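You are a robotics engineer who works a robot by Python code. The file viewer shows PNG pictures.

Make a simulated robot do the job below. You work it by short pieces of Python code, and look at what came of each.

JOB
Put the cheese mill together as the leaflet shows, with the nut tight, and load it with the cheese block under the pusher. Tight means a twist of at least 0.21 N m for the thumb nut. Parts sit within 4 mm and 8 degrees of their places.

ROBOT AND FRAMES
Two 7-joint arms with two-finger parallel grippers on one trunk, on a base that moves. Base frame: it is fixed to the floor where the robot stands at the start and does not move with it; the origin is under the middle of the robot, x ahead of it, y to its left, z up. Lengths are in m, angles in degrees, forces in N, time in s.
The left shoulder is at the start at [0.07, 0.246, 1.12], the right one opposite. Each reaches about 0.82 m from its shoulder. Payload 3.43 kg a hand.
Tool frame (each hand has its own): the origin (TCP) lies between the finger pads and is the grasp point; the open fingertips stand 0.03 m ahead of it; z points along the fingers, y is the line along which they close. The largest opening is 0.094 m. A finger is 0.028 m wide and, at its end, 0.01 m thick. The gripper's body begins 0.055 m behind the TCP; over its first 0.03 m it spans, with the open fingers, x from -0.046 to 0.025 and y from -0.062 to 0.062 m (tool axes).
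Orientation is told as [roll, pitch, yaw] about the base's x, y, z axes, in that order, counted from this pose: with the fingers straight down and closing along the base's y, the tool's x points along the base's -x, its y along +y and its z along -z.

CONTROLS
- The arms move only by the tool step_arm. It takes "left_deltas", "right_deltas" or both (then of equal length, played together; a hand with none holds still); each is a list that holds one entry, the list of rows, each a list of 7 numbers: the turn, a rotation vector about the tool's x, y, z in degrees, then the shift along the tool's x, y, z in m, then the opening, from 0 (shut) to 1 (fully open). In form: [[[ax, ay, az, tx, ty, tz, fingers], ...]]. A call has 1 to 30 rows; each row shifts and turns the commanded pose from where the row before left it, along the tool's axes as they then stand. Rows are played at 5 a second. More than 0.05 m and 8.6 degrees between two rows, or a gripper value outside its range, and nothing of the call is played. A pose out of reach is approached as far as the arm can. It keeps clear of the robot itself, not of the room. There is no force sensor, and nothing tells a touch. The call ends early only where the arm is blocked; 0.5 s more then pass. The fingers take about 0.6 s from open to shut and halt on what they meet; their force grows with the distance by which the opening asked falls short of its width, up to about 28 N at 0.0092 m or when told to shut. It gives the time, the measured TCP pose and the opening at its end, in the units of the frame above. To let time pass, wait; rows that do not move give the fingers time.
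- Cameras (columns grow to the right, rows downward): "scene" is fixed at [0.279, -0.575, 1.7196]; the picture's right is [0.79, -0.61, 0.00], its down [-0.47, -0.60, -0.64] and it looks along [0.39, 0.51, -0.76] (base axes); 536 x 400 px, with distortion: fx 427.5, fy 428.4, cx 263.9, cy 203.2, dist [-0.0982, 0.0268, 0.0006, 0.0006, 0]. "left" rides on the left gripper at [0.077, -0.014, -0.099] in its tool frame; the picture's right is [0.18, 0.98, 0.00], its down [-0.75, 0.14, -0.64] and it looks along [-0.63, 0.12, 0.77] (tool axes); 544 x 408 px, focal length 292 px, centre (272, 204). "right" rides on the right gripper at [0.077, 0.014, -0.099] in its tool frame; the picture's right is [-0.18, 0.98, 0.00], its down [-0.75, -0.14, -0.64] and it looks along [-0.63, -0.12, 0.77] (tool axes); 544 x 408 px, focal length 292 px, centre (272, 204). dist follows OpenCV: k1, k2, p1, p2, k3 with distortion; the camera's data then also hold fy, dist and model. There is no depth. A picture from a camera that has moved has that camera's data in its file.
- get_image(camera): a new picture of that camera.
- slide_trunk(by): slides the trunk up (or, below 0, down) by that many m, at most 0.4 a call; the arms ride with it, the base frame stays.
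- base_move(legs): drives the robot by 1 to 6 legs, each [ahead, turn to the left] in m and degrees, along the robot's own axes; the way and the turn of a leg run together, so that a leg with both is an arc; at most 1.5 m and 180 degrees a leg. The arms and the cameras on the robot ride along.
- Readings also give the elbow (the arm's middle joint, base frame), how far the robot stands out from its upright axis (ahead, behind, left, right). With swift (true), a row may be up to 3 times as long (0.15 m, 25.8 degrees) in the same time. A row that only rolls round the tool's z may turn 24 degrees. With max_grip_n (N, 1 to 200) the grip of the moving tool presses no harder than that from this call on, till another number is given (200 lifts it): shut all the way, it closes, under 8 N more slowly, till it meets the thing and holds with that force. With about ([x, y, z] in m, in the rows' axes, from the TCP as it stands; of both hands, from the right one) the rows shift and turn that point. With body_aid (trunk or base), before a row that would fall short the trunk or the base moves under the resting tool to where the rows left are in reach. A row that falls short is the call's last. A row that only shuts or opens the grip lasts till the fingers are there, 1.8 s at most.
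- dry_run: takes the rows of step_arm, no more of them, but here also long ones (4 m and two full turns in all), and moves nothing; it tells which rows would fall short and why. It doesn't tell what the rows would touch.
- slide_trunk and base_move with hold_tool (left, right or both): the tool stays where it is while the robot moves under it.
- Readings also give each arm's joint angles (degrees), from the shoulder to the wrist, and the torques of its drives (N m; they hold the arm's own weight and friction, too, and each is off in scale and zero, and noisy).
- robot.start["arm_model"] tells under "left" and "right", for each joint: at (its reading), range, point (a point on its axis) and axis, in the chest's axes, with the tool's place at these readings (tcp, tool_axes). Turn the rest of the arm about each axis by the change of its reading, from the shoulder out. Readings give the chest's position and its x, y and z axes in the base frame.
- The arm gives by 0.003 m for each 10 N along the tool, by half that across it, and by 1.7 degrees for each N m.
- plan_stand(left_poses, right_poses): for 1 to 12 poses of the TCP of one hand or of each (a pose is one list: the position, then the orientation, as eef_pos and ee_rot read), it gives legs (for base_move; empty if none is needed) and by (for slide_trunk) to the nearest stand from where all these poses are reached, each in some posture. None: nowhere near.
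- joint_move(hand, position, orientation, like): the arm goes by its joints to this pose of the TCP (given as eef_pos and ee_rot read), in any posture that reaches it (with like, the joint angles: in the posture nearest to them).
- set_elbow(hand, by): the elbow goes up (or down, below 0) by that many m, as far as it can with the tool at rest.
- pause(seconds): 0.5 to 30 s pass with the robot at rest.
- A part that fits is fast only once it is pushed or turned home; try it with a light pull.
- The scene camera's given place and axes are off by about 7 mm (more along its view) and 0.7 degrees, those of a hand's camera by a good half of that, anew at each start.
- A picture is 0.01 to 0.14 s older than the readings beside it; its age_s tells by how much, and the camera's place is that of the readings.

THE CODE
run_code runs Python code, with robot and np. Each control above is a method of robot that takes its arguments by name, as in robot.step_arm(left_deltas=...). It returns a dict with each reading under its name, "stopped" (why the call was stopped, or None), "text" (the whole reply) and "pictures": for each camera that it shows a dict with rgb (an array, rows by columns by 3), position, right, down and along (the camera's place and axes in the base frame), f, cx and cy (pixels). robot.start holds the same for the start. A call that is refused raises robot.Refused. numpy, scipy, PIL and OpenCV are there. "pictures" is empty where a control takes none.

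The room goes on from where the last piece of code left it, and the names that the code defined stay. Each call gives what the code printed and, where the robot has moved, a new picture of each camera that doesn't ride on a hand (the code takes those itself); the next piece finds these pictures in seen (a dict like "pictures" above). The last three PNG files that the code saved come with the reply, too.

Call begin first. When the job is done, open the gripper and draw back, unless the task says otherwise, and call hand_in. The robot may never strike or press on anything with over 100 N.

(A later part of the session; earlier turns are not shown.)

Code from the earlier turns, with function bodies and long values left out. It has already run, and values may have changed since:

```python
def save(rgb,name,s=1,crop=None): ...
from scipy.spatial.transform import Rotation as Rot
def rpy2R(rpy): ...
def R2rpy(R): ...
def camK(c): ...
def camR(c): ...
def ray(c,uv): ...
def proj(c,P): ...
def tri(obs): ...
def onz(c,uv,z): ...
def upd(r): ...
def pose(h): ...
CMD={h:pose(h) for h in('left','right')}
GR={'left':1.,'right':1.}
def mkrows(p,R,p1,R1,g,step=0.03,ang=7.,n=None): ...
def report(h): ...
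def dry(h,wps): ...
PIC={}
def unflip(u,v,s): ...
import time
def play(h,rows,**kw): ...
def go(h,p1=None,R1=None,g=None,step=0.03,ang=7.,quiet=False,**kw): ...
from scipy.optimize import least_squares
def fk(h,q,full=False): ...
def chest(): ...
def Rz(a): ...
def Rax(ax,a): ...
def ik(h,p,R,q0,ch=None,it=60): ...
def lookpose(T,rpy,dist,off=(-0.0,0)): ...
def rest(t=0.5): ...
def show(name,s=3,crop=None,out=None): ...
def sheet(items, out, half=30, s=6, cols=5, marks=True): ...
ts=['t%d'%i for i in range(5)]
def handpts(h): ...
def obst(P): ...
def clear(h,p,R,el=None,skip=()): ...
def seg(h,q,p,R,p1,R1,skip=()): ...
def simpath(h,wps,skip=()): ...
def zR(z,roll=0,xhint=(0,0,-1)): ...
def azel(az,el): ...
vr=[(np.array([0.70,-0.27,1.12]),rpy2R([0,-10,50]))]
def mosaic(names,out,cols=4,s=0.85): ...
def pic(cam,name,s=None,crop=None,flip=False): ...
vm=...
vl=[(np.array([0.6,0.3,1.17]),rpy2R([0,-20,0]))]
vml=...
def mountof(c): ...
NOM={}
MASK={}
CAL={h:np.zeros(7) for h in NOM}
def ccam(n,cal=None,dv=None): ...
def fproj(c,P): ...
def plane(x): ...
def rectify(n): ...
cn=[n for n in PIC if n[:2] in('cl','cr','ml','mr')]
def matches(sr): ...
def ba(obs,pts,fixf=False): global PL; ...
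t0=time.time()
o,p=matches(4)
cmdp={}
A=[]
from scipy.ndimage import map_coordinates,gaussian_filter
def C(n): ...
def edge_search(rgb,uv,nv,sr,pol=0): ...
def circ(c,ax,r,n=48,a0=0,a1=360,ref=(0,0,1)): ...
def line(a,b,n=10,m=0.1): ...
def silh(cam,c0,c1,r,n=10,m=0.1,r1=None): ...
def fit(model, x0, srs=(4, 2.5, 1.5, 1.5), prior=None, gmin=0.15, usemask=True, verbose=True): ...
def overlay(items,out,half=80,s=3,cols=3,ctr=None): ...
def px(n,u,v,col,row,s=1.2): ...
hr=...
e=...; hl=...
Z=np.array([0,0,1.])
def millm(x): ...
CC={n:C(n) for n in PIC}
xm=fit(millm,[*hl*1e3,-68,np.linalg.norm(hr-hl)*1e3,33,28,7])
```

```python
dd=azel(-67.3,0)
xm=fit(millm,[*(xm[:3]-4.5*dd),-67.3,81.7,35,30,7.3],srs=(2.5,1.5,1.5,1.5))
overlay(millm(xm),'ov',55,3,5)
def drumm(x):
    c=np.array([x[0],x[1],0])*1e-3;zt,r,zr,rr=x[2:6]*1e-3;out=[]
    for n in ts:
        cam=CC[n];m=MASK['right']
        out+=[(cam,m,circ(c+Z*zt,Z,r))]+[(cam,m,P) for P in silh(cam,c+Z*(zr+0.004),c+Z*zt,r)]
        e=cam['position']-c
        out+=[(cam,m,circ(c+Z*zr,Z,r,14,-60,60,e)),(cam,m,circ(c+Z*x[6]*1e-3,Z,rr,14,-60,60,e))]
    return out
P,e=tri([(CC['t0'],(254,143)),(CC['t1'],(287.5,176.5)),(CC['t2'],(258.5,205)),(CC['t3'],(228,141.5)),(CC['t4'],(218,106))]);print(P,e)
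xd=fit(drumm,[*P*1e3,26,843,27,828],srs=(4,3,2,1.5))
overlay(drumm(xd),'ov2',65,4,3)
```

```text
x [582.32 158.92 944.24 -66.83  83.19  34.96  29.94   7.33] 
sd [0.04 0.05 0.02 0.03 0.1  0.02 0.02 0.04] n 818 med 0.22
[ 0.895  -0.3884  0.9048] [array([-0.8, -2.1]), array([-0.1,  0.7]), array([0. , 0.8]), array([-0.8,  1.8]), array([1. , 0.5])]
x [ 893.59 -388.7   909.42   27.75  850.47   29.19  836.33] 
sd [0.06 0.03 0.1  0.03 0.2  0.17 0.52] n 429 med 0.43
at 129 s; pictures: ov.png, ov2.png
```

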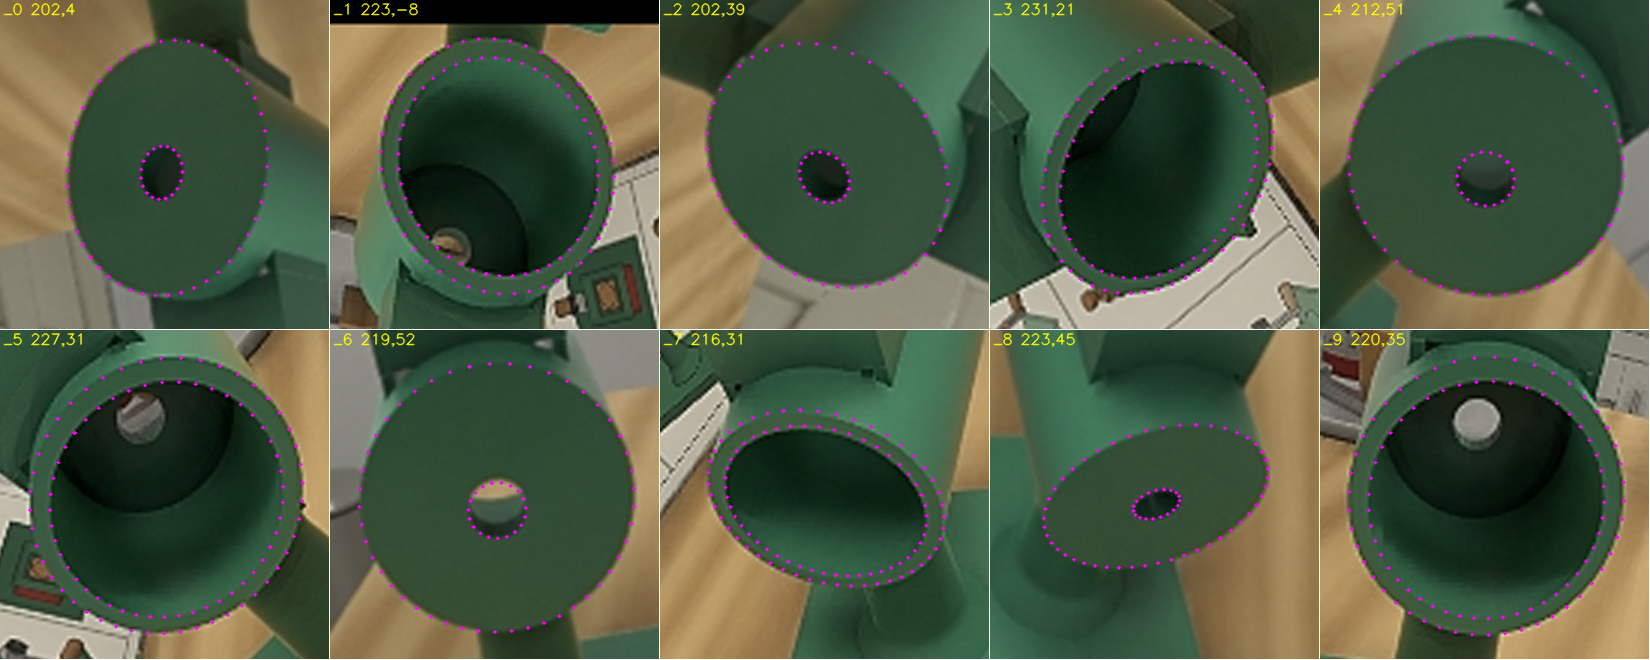

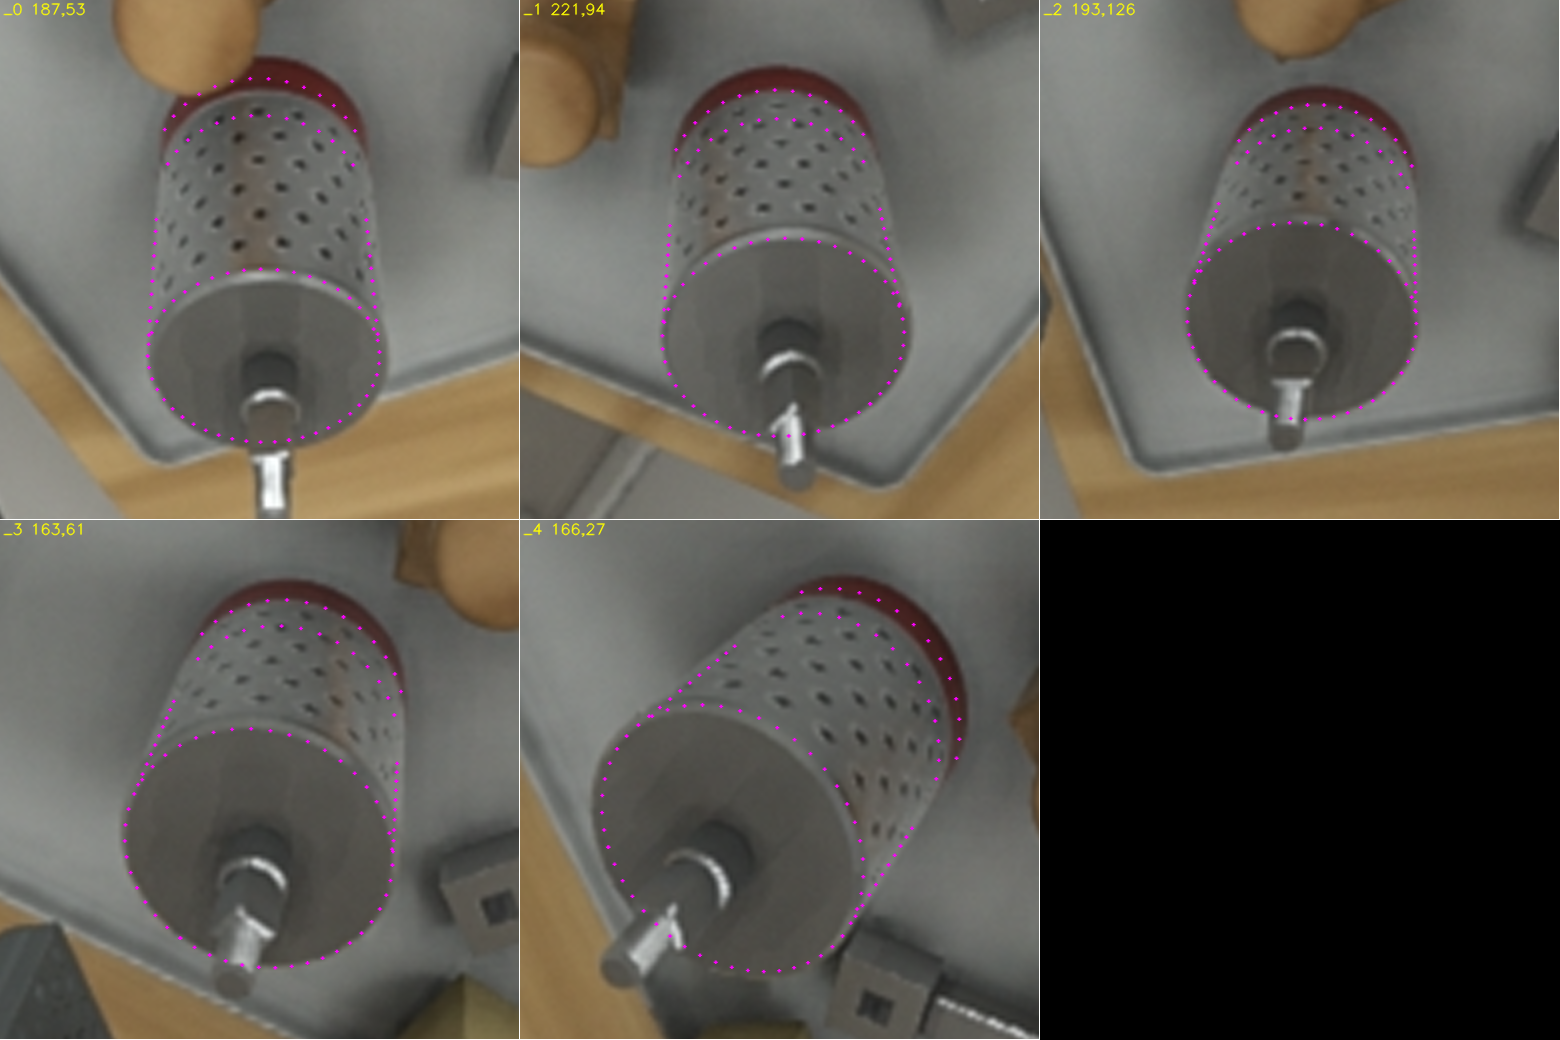

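```python
def shiftcam(c,dv):
    c=dict(c);c['position']=c['position']+np.array(dv)*1e-3;return c
def poly(c,yaw,a,b,n=8,m=0.15):
    R=Rz(yaw);V=[c+R@np.array([sx*a,sy*b,0]) for sx,sy in((1,1),(-1,1),(-1,-1),(1,-1))]
    return [line(V[i],V[(i+1)%4],n,m) for i in range(4)]
hubP,e=tri([(CC['t0'],(324.5,88)),(CC['t1'],(338.5,87)),(CC['t2'],(328.7,176.7)),(CC['t3'],(287.7,157.5)),(CC['t4'],(254.7,148))]);print(hubP,e)
nutP,e=tri([(CC['t0'],(145,31)),(CC['t1'],(178.6,144.7)),(CC['t2'],(185,96.8))]);print(nutP,e)
tipP,e=tri([(CC['t0'],(254.8,182)),(CC['t1'],(290,212.5)),(CC['t2'],(254,234.5)),(CC['t3'],(220.5,176)),(CC['t4'],(190.2,139))]);print(tipP,e)
ch=[]
for o_ in [dict(t0=(691,249),t1=(758,207),t2=(690,423),t3=(560,393),t4=(452,345)),dict(t0=(755,232),t1=(821,138),t2=(751,418),t3=(604,418),t4=(467,390)),dict(t1=(873,184),t2=(750,468),t3=(568,452),t4=(418,392)),dict(t0=(696,294),t1=(814,246),t2=(689,472),t3=(524,428),t4=(398,348))]:
    P,e=tri([(CC[n],np.array(v)/2-0.25) for n,v in o_.items()]);print(P,np.abs(e).max());ch.append(P)
ch=np.array(ch);print(ch.mean(0),np.linalg.norm(ch-np.roll(ch,1,0),axis=1),np.degrees(np.arctan2(*(ch-np.roll(ch,1,0))[:,[1,0]].T)))
def traym(x):
    c=np.array([x[0],x[1],0])*1e-3;zt,r,zr,rr=x[2:6]*1e-3;out=[]
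    for i,n in enumerate(ts):
        cam=shiftcam(CC[n],x[-15:].reshape(5,3)[i]);m=MASK['right'];e=cam['position']-c
        out+=[(cam,m,circ(c+Z*zt,Z,r,24,95,265,e))]+[(cam,m,P) for P in silh(cam,c+Z*(zr+0.004),c+Z*zt,r)]
        out+=[(cam,m,circ(c+Z*zr,Z,r,14,-60,60,e)),(cam,m,circ(c+Z*x[6]*1e-3,Z,rr,14,-60,60,e))]
        out+=[(cam,m,P) for P in poly(x[7:10]*1e-3,x[10],x[11]*1e-3,x[11]*1e-3)+poly(x[7:10]*1e-3,x[10],x[12]*1e-3,x[12]*1e-3,4,0.25)]
        out+=[(cam,m,P) for P in poly(x[13:16]*1e-3,x[16],x[17]*1e-3,x[18]*1e-3)]
        if i<3:out+=[(cam,m,circ(x[19:22]*1e-3,Z,x[22]*1e-3,16))]
    return out
yc=np.degrees(np.arctan2(*(ch[1]+ch[2]-ch[0]-ch[3])[[1,0]]))
x0=np.r_[894,-388.7,909,28.5,839,29,827,hubP*1e3,-28,13,4.5,ch.mean(0)*1e3,yc,17,17,nutP*1e3,4,np.zeros(15)]
xt=fit(traym,x0,srs=(3,2,1.5,1.5),prior=np.r_[np.ones(23)*10,np.ones(15)*0.6])
overlay(traym(xt),'ov2',110,3,3,ctr=[0.89,-0.35,0.86])
```

```text
[ 0.8951 -0.3101  0.8397] [array([-0.9, -1.4]), array([-0.6,  0.1]), array([0.7, 1.1]), array([-0.5,  1.1]), array([ 0.6, -0. ])]
[ 0.8051 -0.4652  0.8396] [array([-0.6, -1.4]), array([-0.3,  0.5]), array([0.8, 1. ])]
[ 0.8943 -0.3881  0.9556] [array([-0.7, -1.4]), array([-0.3,  0.7]), array([0.6, 1.8]), array([-0.2,  1.5]), array([ 2.1, -0.8])]
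[ 0.9244 -0.2933  0.868 ] 1.5
[ 0.9223 -0.2585  0.8654] 1.8
[ 0.956  -0.2545  0.8662] 0.9
[ 0.9598 -0.289   0.8677] 1.6
[ 0.9406 -0.2738  0.8668] [0.0356 0.035  0.0339 0.0347] [-173.0038   93.5222    6.6821  -83.7541]
x [ 893.92 -388.32  908.39   29.03  838.05   29.17  822.97  894.99 -309.9   839.69  -23.46   13.3     4.58  940.78 -274.19  867.03   97.29   17.78   17.81
  805.22 -465.72  838.89    3.75   -0.92   -0.65   -1.41    0.02   -0.57    0.51    0.79    0.63    1.12    0.95    0.61    0.66   -0.84   -0.03   -0.86] 
sd [0.51 0.27 0.76 0.1  0.98 0.17 1.09 0.51 0.36 0.97 0.3  0.05 0.05 0.65 0.45 0.89 0.23 0.07 0.08 0.33 0.44 1.07 0.05 0.34 0.3  0.3  0.29 0.44 0.32 0.28 0.28
 0.31 0.29 0.34 0.31 0.29 0.42 0.31] n 776 med 0.13
at 129 s; pictures: ov2.png
```

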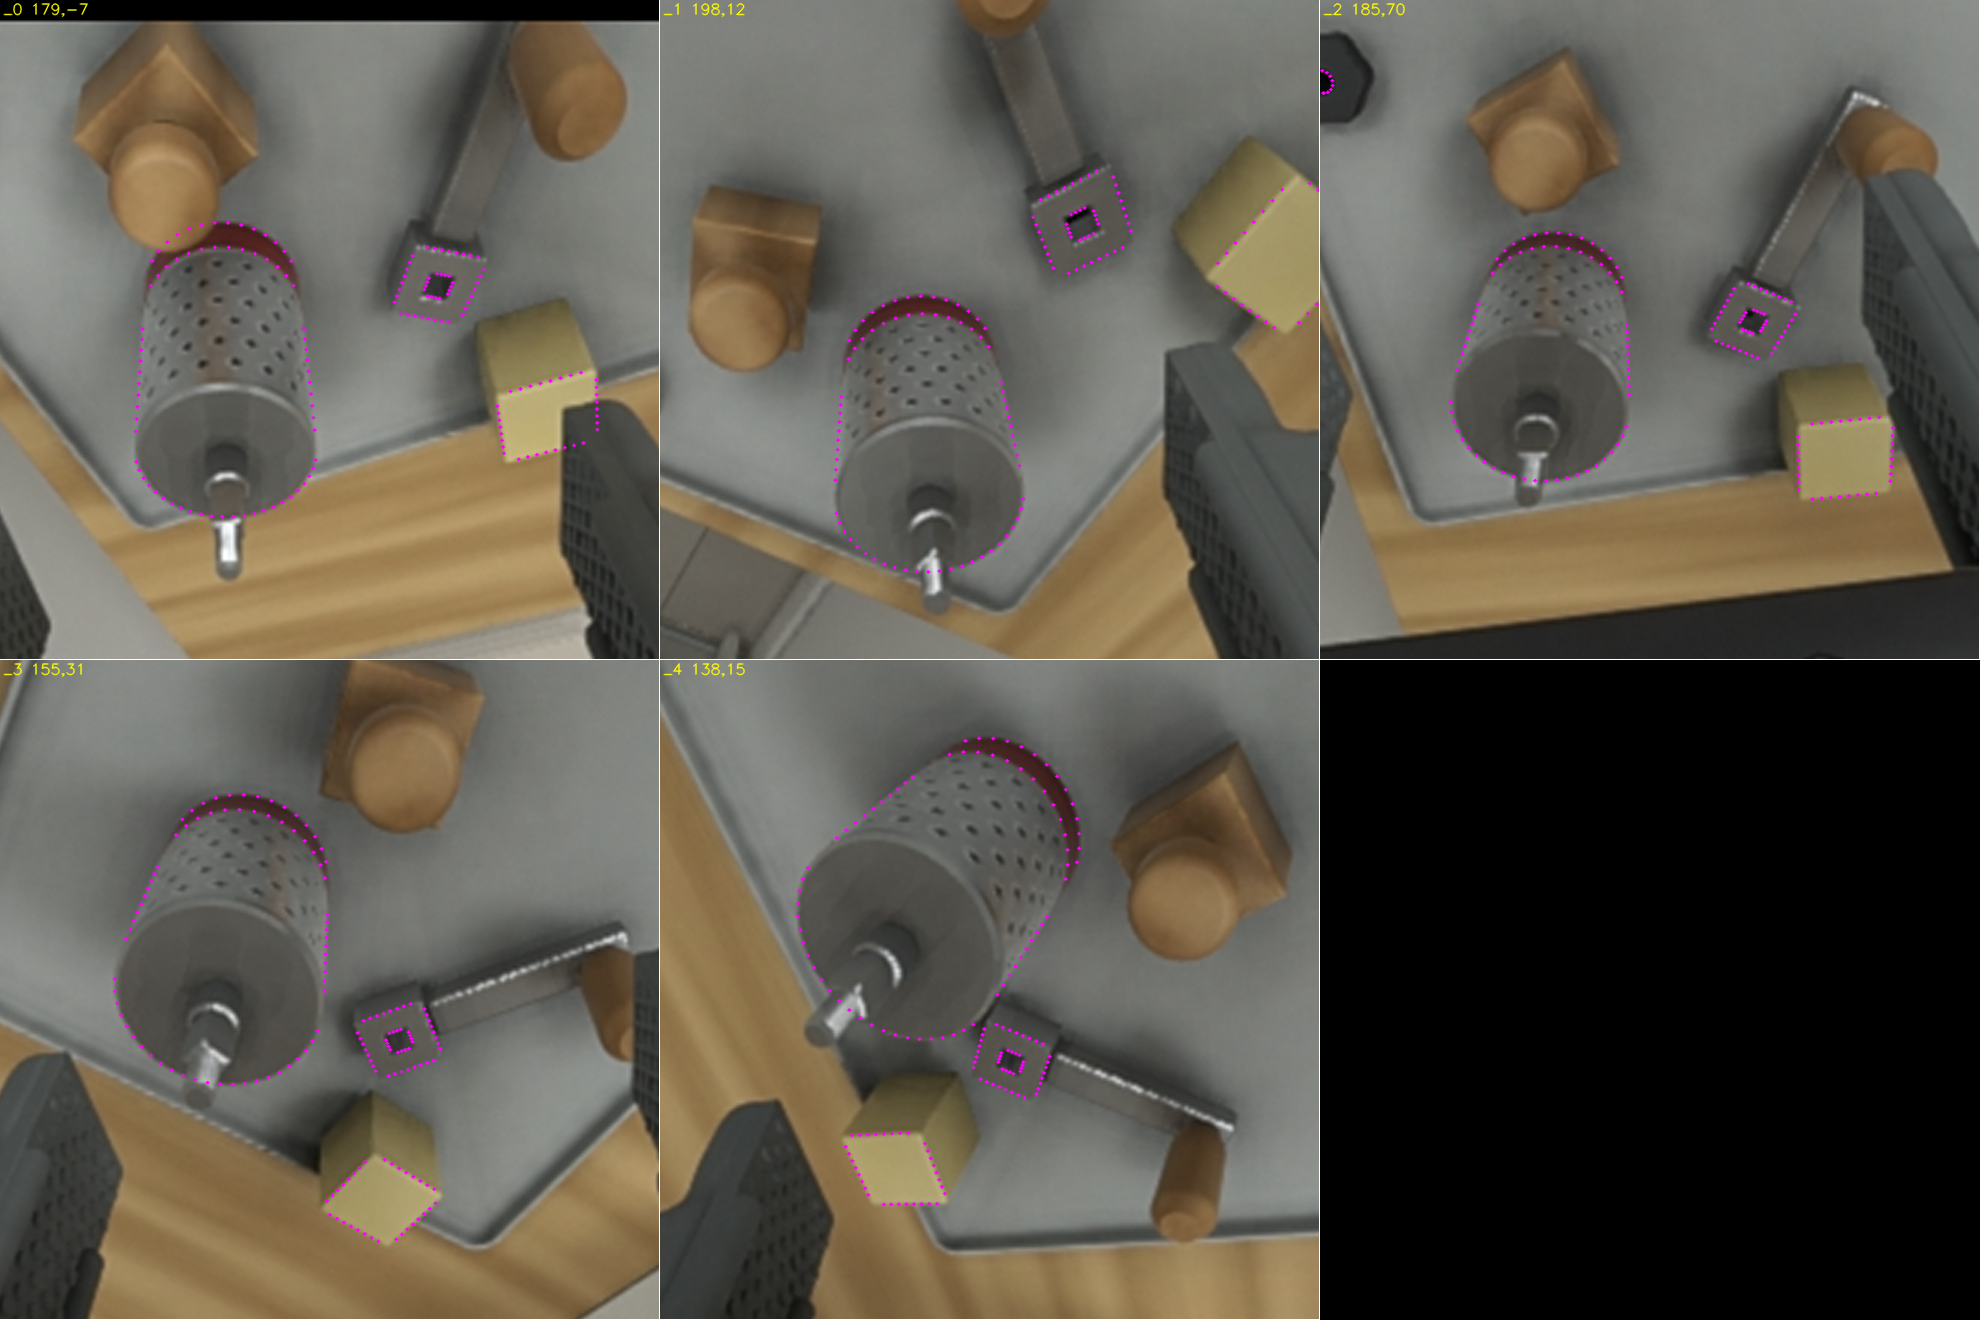

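```python
CMD['right']=(CMD['right'][0]+np.array([1.0,-1.2,-0.4])*1e-3,CMD['right'][1])
CMD['left']=(CMD['left'][0]+np.array([1.4,1.2,0.2])*1e-3,CMD['left'][1])
DP=np.array([0.8939,-0.3883,0])
wp=[([0.80,-0.36,1.08],[0,0,10]),(DP+Z*1.0,[0,0,5])]
simpath('right',wp+[(DP+Z*0.908,[0,0,5])],skip=('tray',))
for w in wp:go('right',*w)
rest();pic('right','d0',2)
def dm(x,names,top=True):
    c=np.array([x[0],x[1],0])*1e-3;out=[];r=0.029
    for n in names:
        cam=C(n);m=MASK['right'];e=cam['position']-c
        out+=[(cam,m,circ(c+Z*x[2]*1e-3,Z,r,24,95,265,e))]+[(cam,m,P) for P in silh(cam,c+Z*0.845,c+Z*x[2]*1e-3,r)]
        out+=[(cam,m,circ(c+Z*(x[2]-70.4)*1e-3,Z,r,14,-60,60,e))]
    return out
x=fit(lambda x:dm(x,['d0']),xt[:3]);overlay(dm(x,['d0']),'ov',100,4,1)
```

```text
[ 0.8  -0.36  1.08] [ 0.  0. 10.] q [ 148.   77.   47.   88.  -31. -132.   70.] err 0.0000 clear 0.194 leaf jump 6 elbow [ 0.51 -0.5   1.18]
[ 0.894 -0.388  1.   ] [0. 0. 5.] q [ 125.   64.   49.   61.  -38. -108.   45.] err 0.0001 clear 0.139 table jump 9 elbow [ 0.56 -0.45  1.19]
[ 0.894 -0.388  0.908] [0. 0. 5.] q [114.  65.  48.  62. -44. -93.  38.] err 0.0000 clear 0.047 table jump 5 elbow [ 0.57 -0.45  1.16]
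right pos [ 0.7974 -0.3586  1.079 ] rot [0.0, 0.2, 10.0] gap 0.0941 err mm [-2.6  1.4 -1. ] deg [-0.   0.2  0. ] q [147.8, 78.2, 47.6, 89.2, -31.1, -132.6, 70.8]
right pos [ 0.8932 -0.3868  0.9988] rot [0.1, 0.3, 4.9] gap 0.0941 err mm [-0.7  1.5 -1.2] deg [ 0.1  0.3 -0.1] q [124.9, 63.6, 47.5, 61.1, -37.9, -107.3, 44.8]
x [ 896.56 -388.59  900.56] 
sd [0.18 0.08 0.62] n 47 med 0.35
at 133 s; pictures: scene, d0.png, ov.png
```

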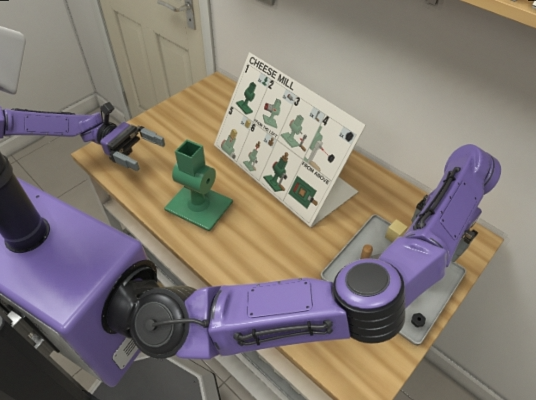

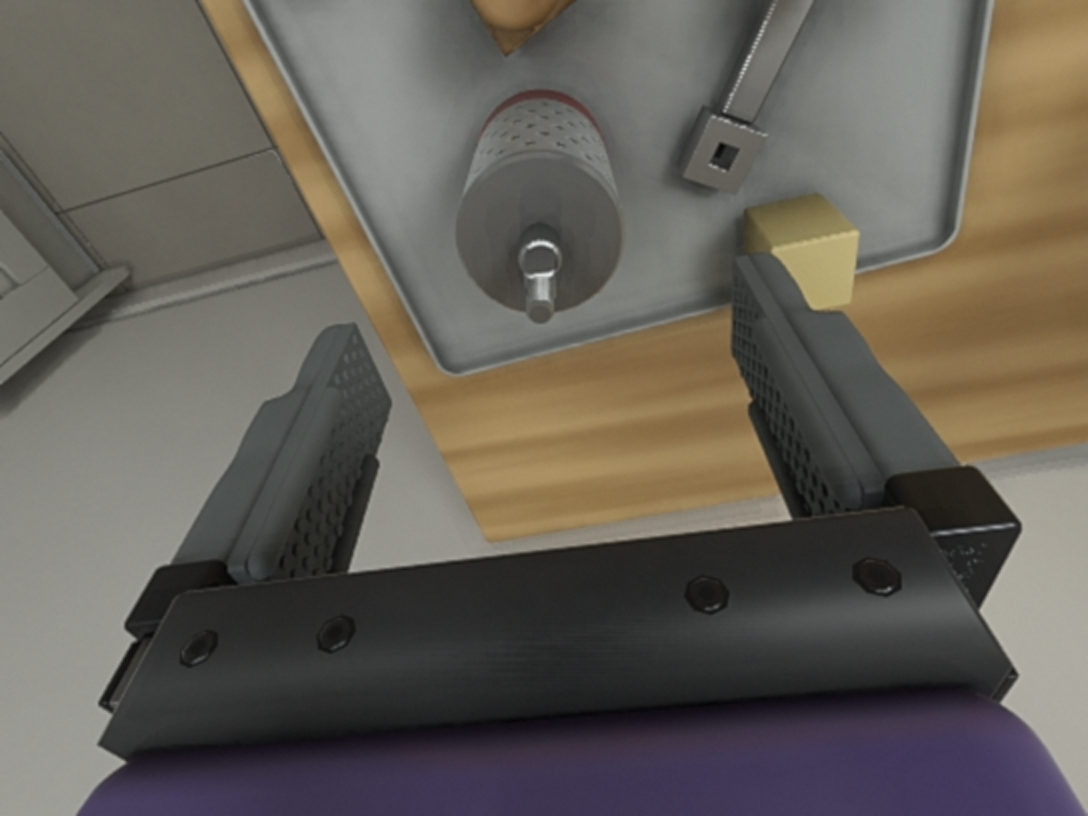

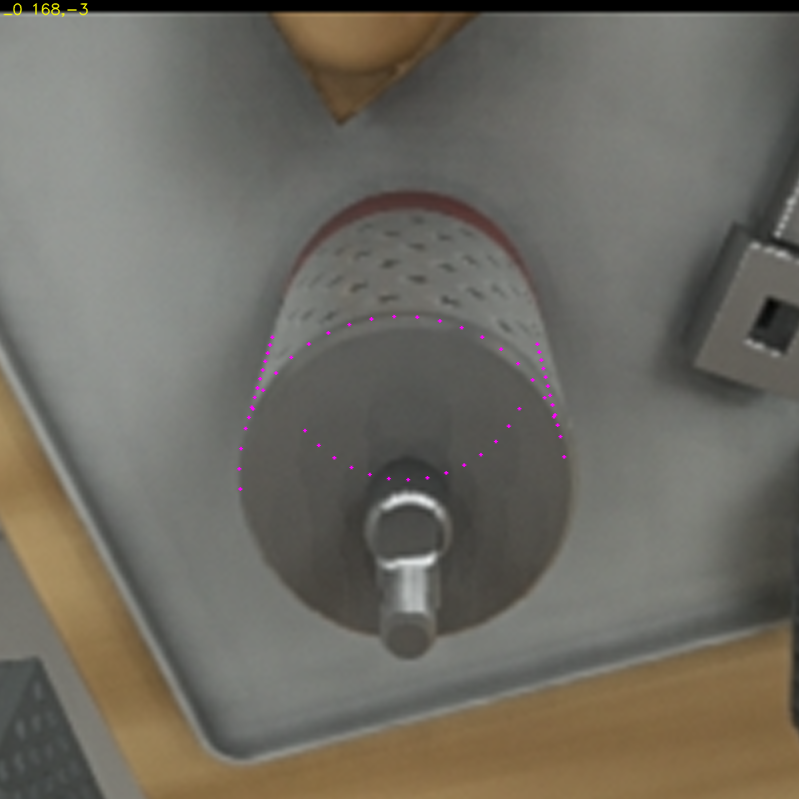

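```python
def circ(c,ax,r,n=48,a0=0,a1=360,ref=(0,0,1)):
    ax=np.array(ax,float);u=np.array(ref,float);u=u-ax*(u@ax)
    if np.linalg.norm(u)<1e-4:u=np.array([1.,0,0])-ax*ax[0]
    u/=np.linalg.norm(u);v=np.cross(ax,u);a=np.radians(np.linspace(a0,a1,n))[:,None]
    return c+r*(np.cos(a)*u+np.sin(a)*v)
x=fit(lambda x:dm(x,['d0']),xt[:3]);print(C('d0')['tool'][0])
if np.linalg.norm(x-xt[:3])<4:
    go('right',DP+Z*0.95,step=0.015);rest();pic('right','d1')
    x=fit(lambda x:dm(x,['d1']),xt[:3]);print(C('d1')['tool'][0])
    go('right',DP+Z*0.911,step=0.01);rest();pic('right','d2',2)
    x2=fit(lambda x:dm(x,['d2']),xt[:3]);print(C('d2')['tool'][0])
    overlay(dm(x,['d1'])+dm(x2,['d2']),'ov',100,4,2)
```

```text
x [ 893.95 -387.16  908.92] 
sd [0.1  0.05 0.23] n 55 med 0.19
[ 0.8941 -0.385   0.9998]
right pos [ 0.8923 -0.3882  0.9503] rot [-0.2, 0.3, 4.9] gap 0.0941 err mm [-1.6  0.1  0.3] deg [-0.2  0.3 -0.1] q [118.6, 65.4, 49.2, 62.9, -42.3, -99.9, 42.0]
x [ 893.43 -387.64  908.77] 
sd [0.08 0.04 0.15] n 58 med 0.20
[ 0.893  -0.3872  0.9496]
right pos [ 0.8933 -0.3883  0.9106] rot [-0.1, 0.4, 4.9] gap 0.0941 err mm [-0.6  0.  -0.4] deg [-0.1  0.4 -0.1] q [114.6, 65.2, 47.9, 62.8, -43.9, -93.3, 38.8]
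x [ 893.15 -388.05  909.41] 
sd [0.07 0.04 0.1 ] n 55 med 0.19
[ 0.8926 -0.3884  0.9116]
at 137 s; pictures: scene, d2.png, ov.png
```

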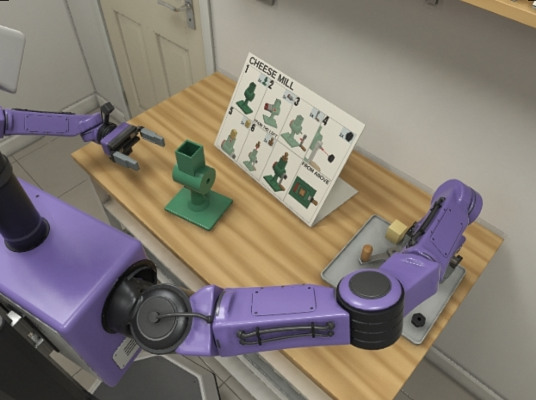

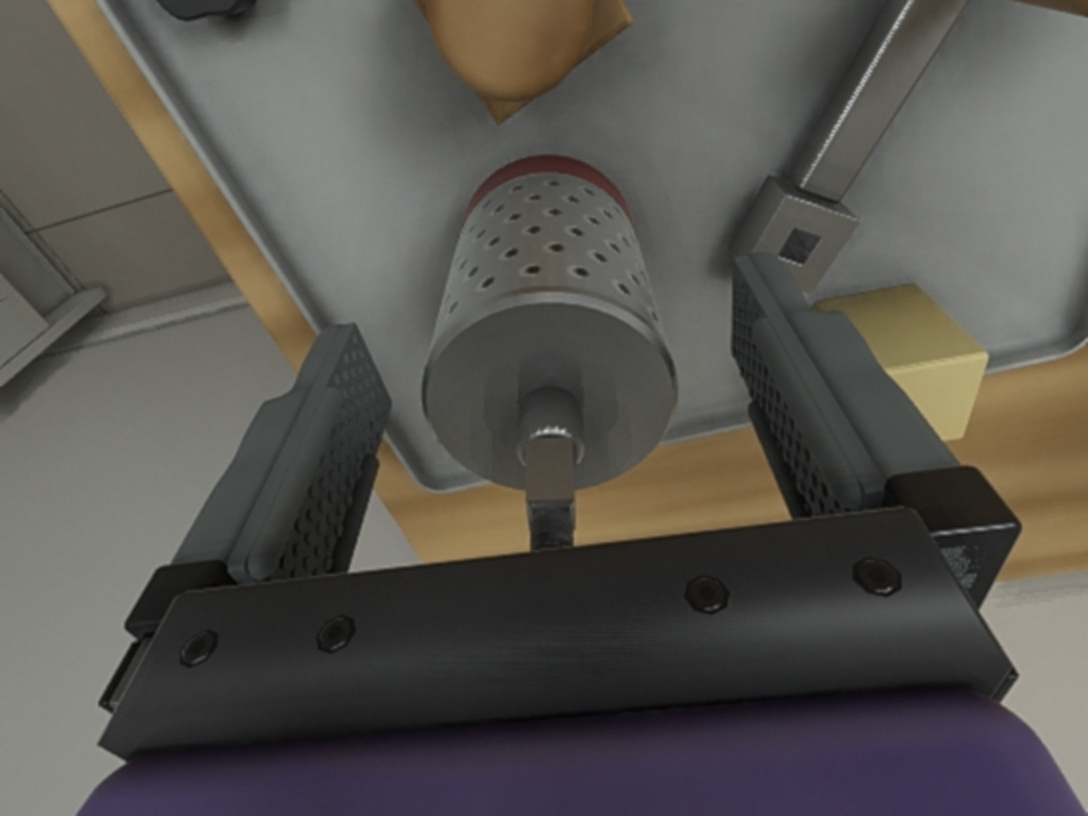

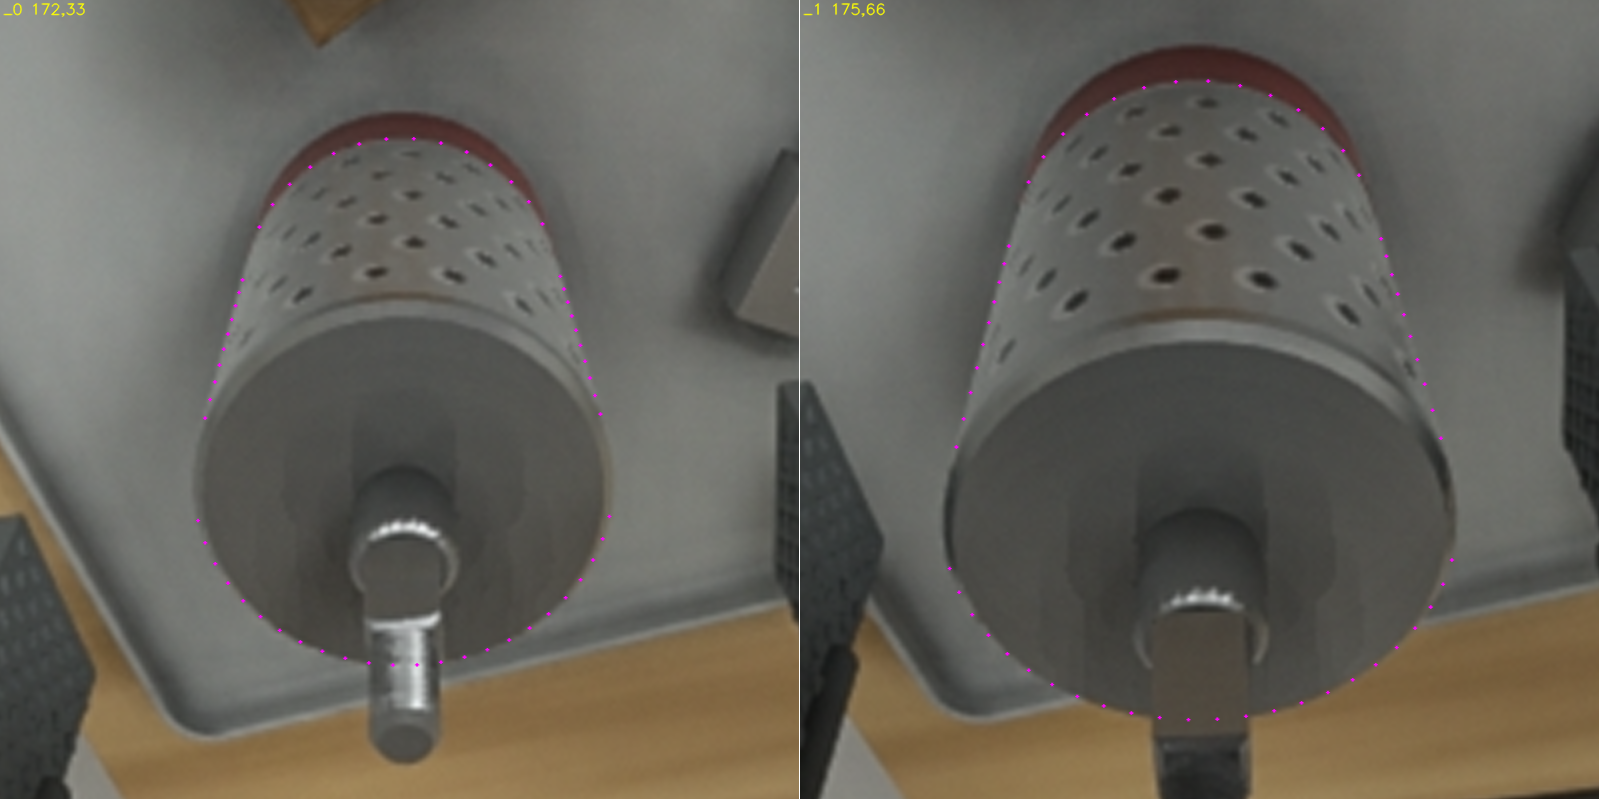

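```python
def grip(h,g,n=2,**kw):
    GR[h]=g;r=play(h,[[0,0,0,0,0,0,float(g)]]*n,**kw);report(h);return r
go('right',DP+Z*0.909)
grip('right',0.72)
grip('right',0,max_grip_n=15);grip('right',0,max_grip_n=200)
go('right',DP+Z*0.93,step=0.007)
go('right',DP+Z*1.06,step=0.02);rest();pic('right','d3',2);
```

```text
right pos [ 0.8917 -0.3887  0.9084] rot [-0.1, 0.3, 4.8] gap 0.0941 err mm [-2.2 -0.4 -0.6] deg [-0.1  0.3 -0.2] q [114.3, 65.1, 47.8, 62.7, -44.0, -92.7, 38.5]
right pos [ 0.8914 -0.3882  0.9087] rot [-0.1, 0.3, 4.8] gap 0.0681 err mm [-2.5  0.1 -0.3] deg [-0.1  0.3 -0.2] q [114.4, 65.2, 47.8, 62.9, -44.0, -92.8, 38.6]
right pos [ 0.8916 -0.3882  0.9085] rot [0.0, 0.3, 4.8] gap 0.0581 err mm [-2.3  0.1 -0.5] deg [-0.   0.3 -0.2] q [114.3, 65.1, 47.8, 62.7, -43.9, -92.7, 38.5]
right pos [ 0.8916 -0.3882  0.9085] rot [0.0, 0.3, 4.8] gap 0.0581 err mm [-2.3  0.1 -0.5] deg [-0.   0.3 -0.2] q [114.3, 65.1, 47.8, 62.7, -43.9, -92.7, 38.6]
right pos [ 0.8925 -0.3884  0.9287] rot [0.0, 0.3, 4.8] gap 0.0576 err mm [-1.4 -0.1 -1.3] deg [-0.   0.3 -0.2] q [117.5, 65.6, 47.3, 63.6, -43.1, -96.1, 40.4]
right pos [ 0.8955 -0.3876  1.0586] rot [-0.1, 0.3, 4.8] gap 0.0576 err mm [ 1.6  0.7 -1.4] deg [-0.1  0.3 -0.2] q [128.9, 60.5, 49.0, 56.0, -32.2, -117.7, 48.4]
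at 144 s; pictures: scene, d3.png
```

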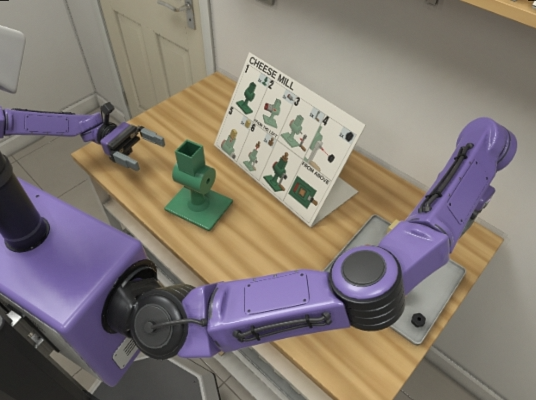

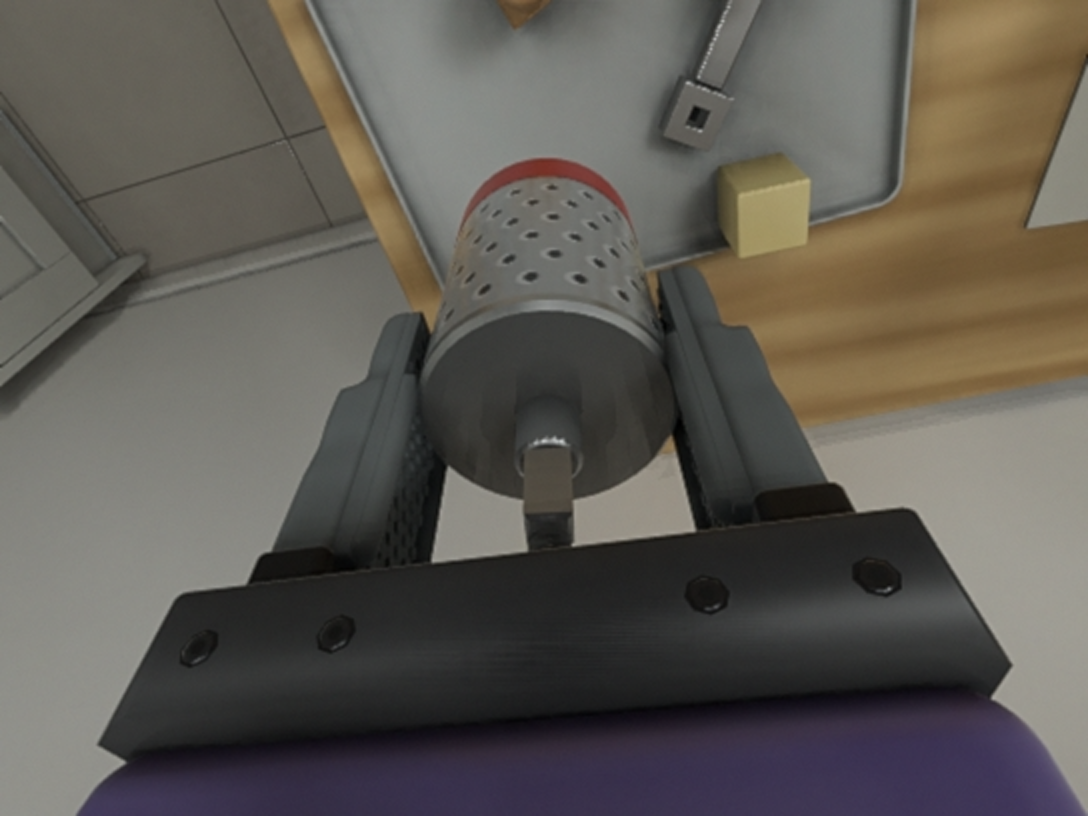

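```python
d=azel(xm[3],0);MO=xm[:3]*1e-3;ex=np.cross(Z,d);print(d,ex)
def RR(roll):return zR(-d,roll)
def RL(roll):return zR(d,roll)
H=np.array([0.66,0.06,1.17])
wr=[([0.78,-0.30,1.17],rpy2R([0,0,15])),([0.73,-0.15,1.17],zR(azel(100,40),90)),(H,RR(90))]
wl=[(MO-0.14*d+Z*0.1,RL(-135)),(H-0.2*d,RL(-90))]
simpath('right',wr);simpath('left',wl+[(H-0.09*d,RL(-90)),(H-0.2*d,RL(-90)),(MO-0.17*d,RL(-90)),(MO-0.03*d,RL(-90))])
dry('right',wr);dry('left',wl);
```

```text
[ 0.3934 -0.9194 -0.    ] [ 0.9194  0.3934 -0.    ]
[ 0.78 -0.3   1.17] [ 0.  0. 15.] q [ 156.   64.   45.   86.  -14. -139.   76.] err 0.0000 clear 0.077 tray jump 8 elbow [ 0.52 -0.47  1.24]
[ 0.73 -0.15  1.17] [50.  0. 10.] q [145.  77.  55. 100.  -8. -91.  64.] err 0.0000 clear 0.155 tray jump 10 elbow [ 0.51 -0.5   1.19]
[0.66 0.06 1.17] [90.  0. 23.] q [112.  58.  71. 106.  28. -51.  10.] err 0.0000 clear 0.068 mill jump 9 elbow [ 0.59 -0.42  1.18]
[0.527 0.288 1.044] [-90.  45.  23.] q [ 93.  75.  74. 105.  25. -72.  50.] err 0.0000 clear 0.088 table jump 6 elbow [0.13 0.47 1.12]
[0.581 0.244 1.17 ] [-90.   0.  23.] q [100.  65.  86. 102.  19. -63.  22.] err 0.0000 clear 0.063 mill jump 6 elbow [0.18 0.47 1.15]
[0.625 0.143 1.17 ] [-90.   0.  23.] q [100.  52.  86. 104.  16. -45.  15.] err 0.0000 clear 0.062 mill jump 6 elbow [0.24 0.45 1.15]
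[0.581 0.244 1.17 ] [-90.   0.  23.] q [100.  65.  86. 102.  19. -63.  22.] err 0.0000 clear 0.065 mill jump 6 elbow [0.18 0.47 1.15]
[0.515 0.315 0.944] [-90.   0.  23.] q [ 77.  72.  77.  95.  27. -81.  -4.] err 0.0000 clear 0.039 table jump 3 elbow [0.14 0.47 1.09]
[0.571 0.186 0.944] [-90.   0.  23.] q [ 76.  59.  78. 103.  23. -55. -15.] err 0.0000 clear -0.016 mill jump 7 elbow [0.2  0.46 1.07]
every row is in reach
every row is in reach
at 144 s; pictures: scene
```

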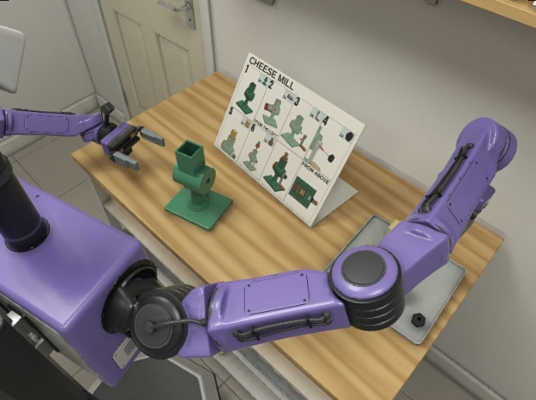

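```python
for w in wr:go('right',*w,step=0.02,ang=5)
for w in wl:go('left',*w)
rest();pic('left','h0l',2);pic('right','h0r',2);
```

```text
right pos [ 0.7811 -0.2996  1.1699] rot [0.0, 0.0, 14.7] gap 0.0576 err mm [ 1.1  0.4 -0.1] deg [ 0.   0.  -0.3] q [156.3, 63.6, 43.4, 85.2, -14.0, -137.7, 75.3]
right pos [ 0.7319 -0.1475  1.1711] rot [49.7, 0.3, 9.8] gap 0.0576 err mm [1.9 2.5 1.1] deg [-0.3  0.2 -0.2] q [147.8, 75.7, 52.3, 99.6, -7.6, -90.8, 63.6]
right pos [0.66   0.0608 1.1703] rot [90.1, 0.5, 23.2] gap 0.0576 err mm [0.  0.8 0.3] deg [-0.1  0.5  0. ] q [112.6, 58.0, 70.6, 105.5, 28.2, -51.4, 9.5]
left pos [0.5261 0.2873 1.0433] rot [-90.0, 44.6, 23.1] gap 0.0941 err mm [-1.1 -0.3 -0.9] deg [ 0.2 -0.4 -0.1] q [94.9, 75.5, 72.0, 105.5, 25.0, -72.4, 49.7]
left pos [0.5813 0.2443 1.1688] rot [-90.1, -0.2, 23.1] gap 0.0941 err mm [-0.   0.4 -1.2] deg [-0.  -0.2 -0.1] q [102.2, 65.0, 83.4, 102.1, 20.8, -63.1, 20.9]
at 156 s; pictures: scene, h0l.png, h0r.png
```

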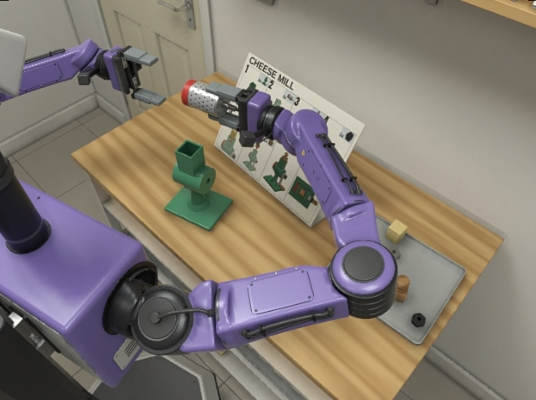

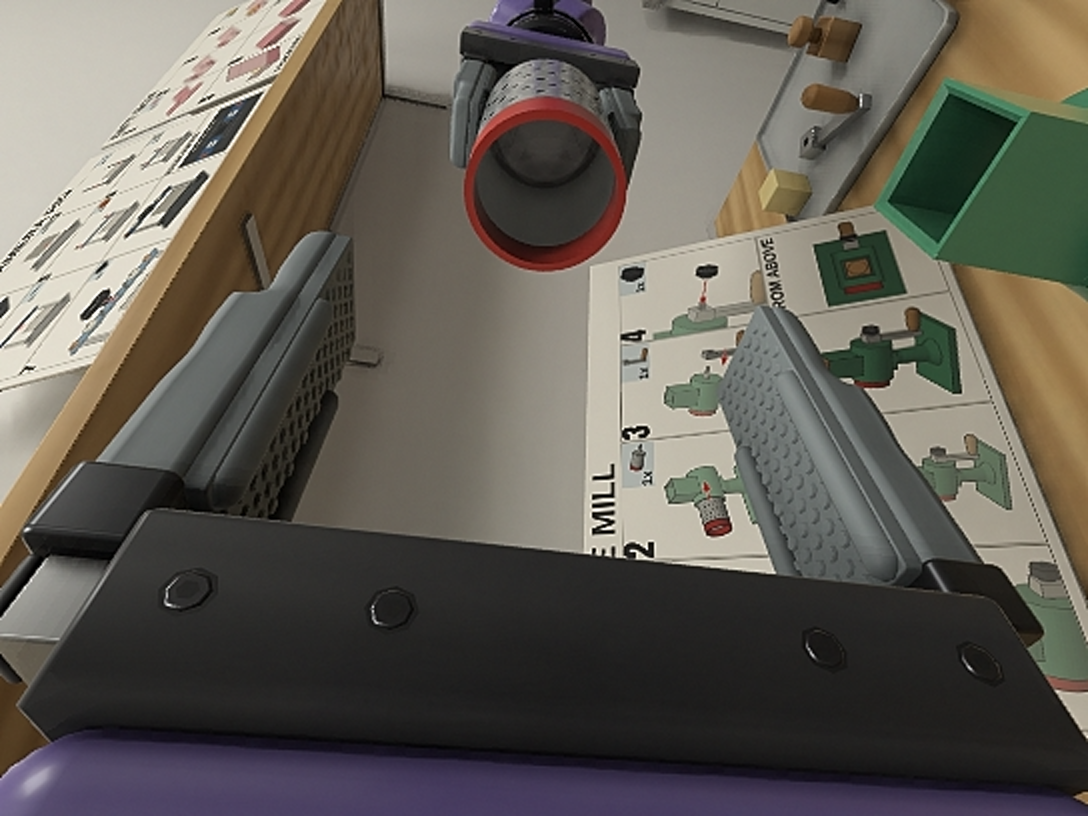

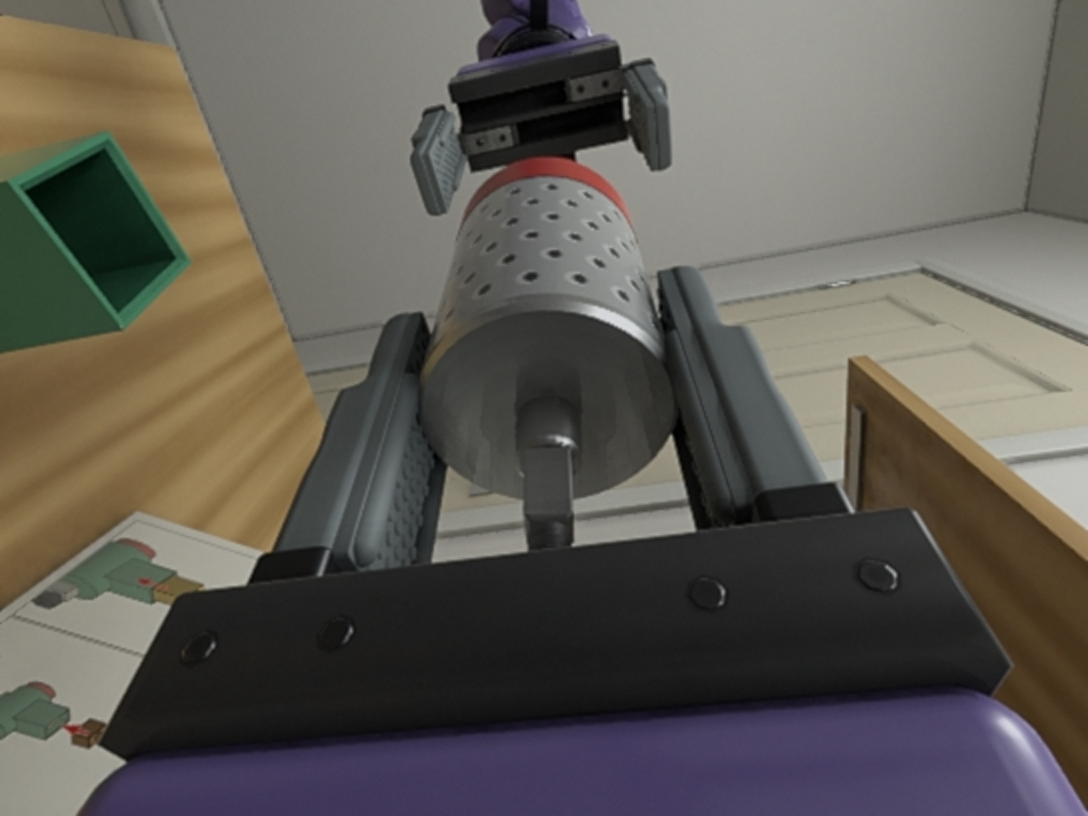

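```python
def toolcam(n):
    c=PIC[n];h=c['cam'];x=CAL[h];Rc=NOM[h][1]@Rot.from_rotvec(np.radians(x[3:6])).as_matrix()
    return dict(position=NOM[h][0]+x[:3]*1e-3,R=Rc,right=Rc[:,0],down=Rc[:,1],along=Rc[:,2],f=c['f'],cx=271.5,cy=203.5,rgb=c['rgb'])
def axv(a,b):v=np.array([np.tan(np.radians(a)),np.tan(np.radians(b)),1]);return v/np.linalg.norm(v)
def ringm(x,cam,mask,a0=0,a1=360):
    c=x[:3]*1e-3;a=axv(x[3],x[4]);e=cam['position']-c;r=0.029
    out=[(cam,mask,circ(c,a,r,30,100,260,e)),(cam,mask,circ(c,a,x[5]*1e-3,24,-70,70,e)),(cam,mask,circ(c+a*x[6]*1e-3,a,r,20,-70,70,e)),(cam,mask,circ(c+a*x[6]*1e-3,a,x[5]*1e-3,20,120,240,e))]
    out+=[(cam,mask,P) for P in silh(cam,c,c+a*0.083,r,14,0.03)]
    out+=[(cam,mask,circ(c+a*x[7]*1e-3,a,r,20,-50,50,e))]
    return out
go('left',H-0.13*d,step=0.015);rest();pic('left','h1l',2)
cam=toolcam('h1l')
xr=fit(lambda x:ringm(x,cam,MASK['left']),[0,0,45,0,0,26,15,84],srs=(5,3,2,1.5),prior=np.array([5,5,5,2,2,2,1,1]))
overlay(ringm(xr,cam,None),'ov',100,4,1)
```

```text
left pos [0.609  0.1777 1.1709] rot [-90.1, -0.1, 23.1] gap 0.0941 err mm [ 0.1 -1.8  0.9] deg [-0.1 -0.1 -0.1] q [101.6, 56.9, 84.6, 103.9, 18.1, -51.2, 17.1]
x [-0.9   0.91 45.04 -0.13  0.29 25.5  15.29 85.83] 
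sd [0.11 0.04 0.12 0.12 0.06 0.08 0.18 0.64] n 142 med 0.14
at 158 s; pictures: scene, h1l.png, ov.png
```

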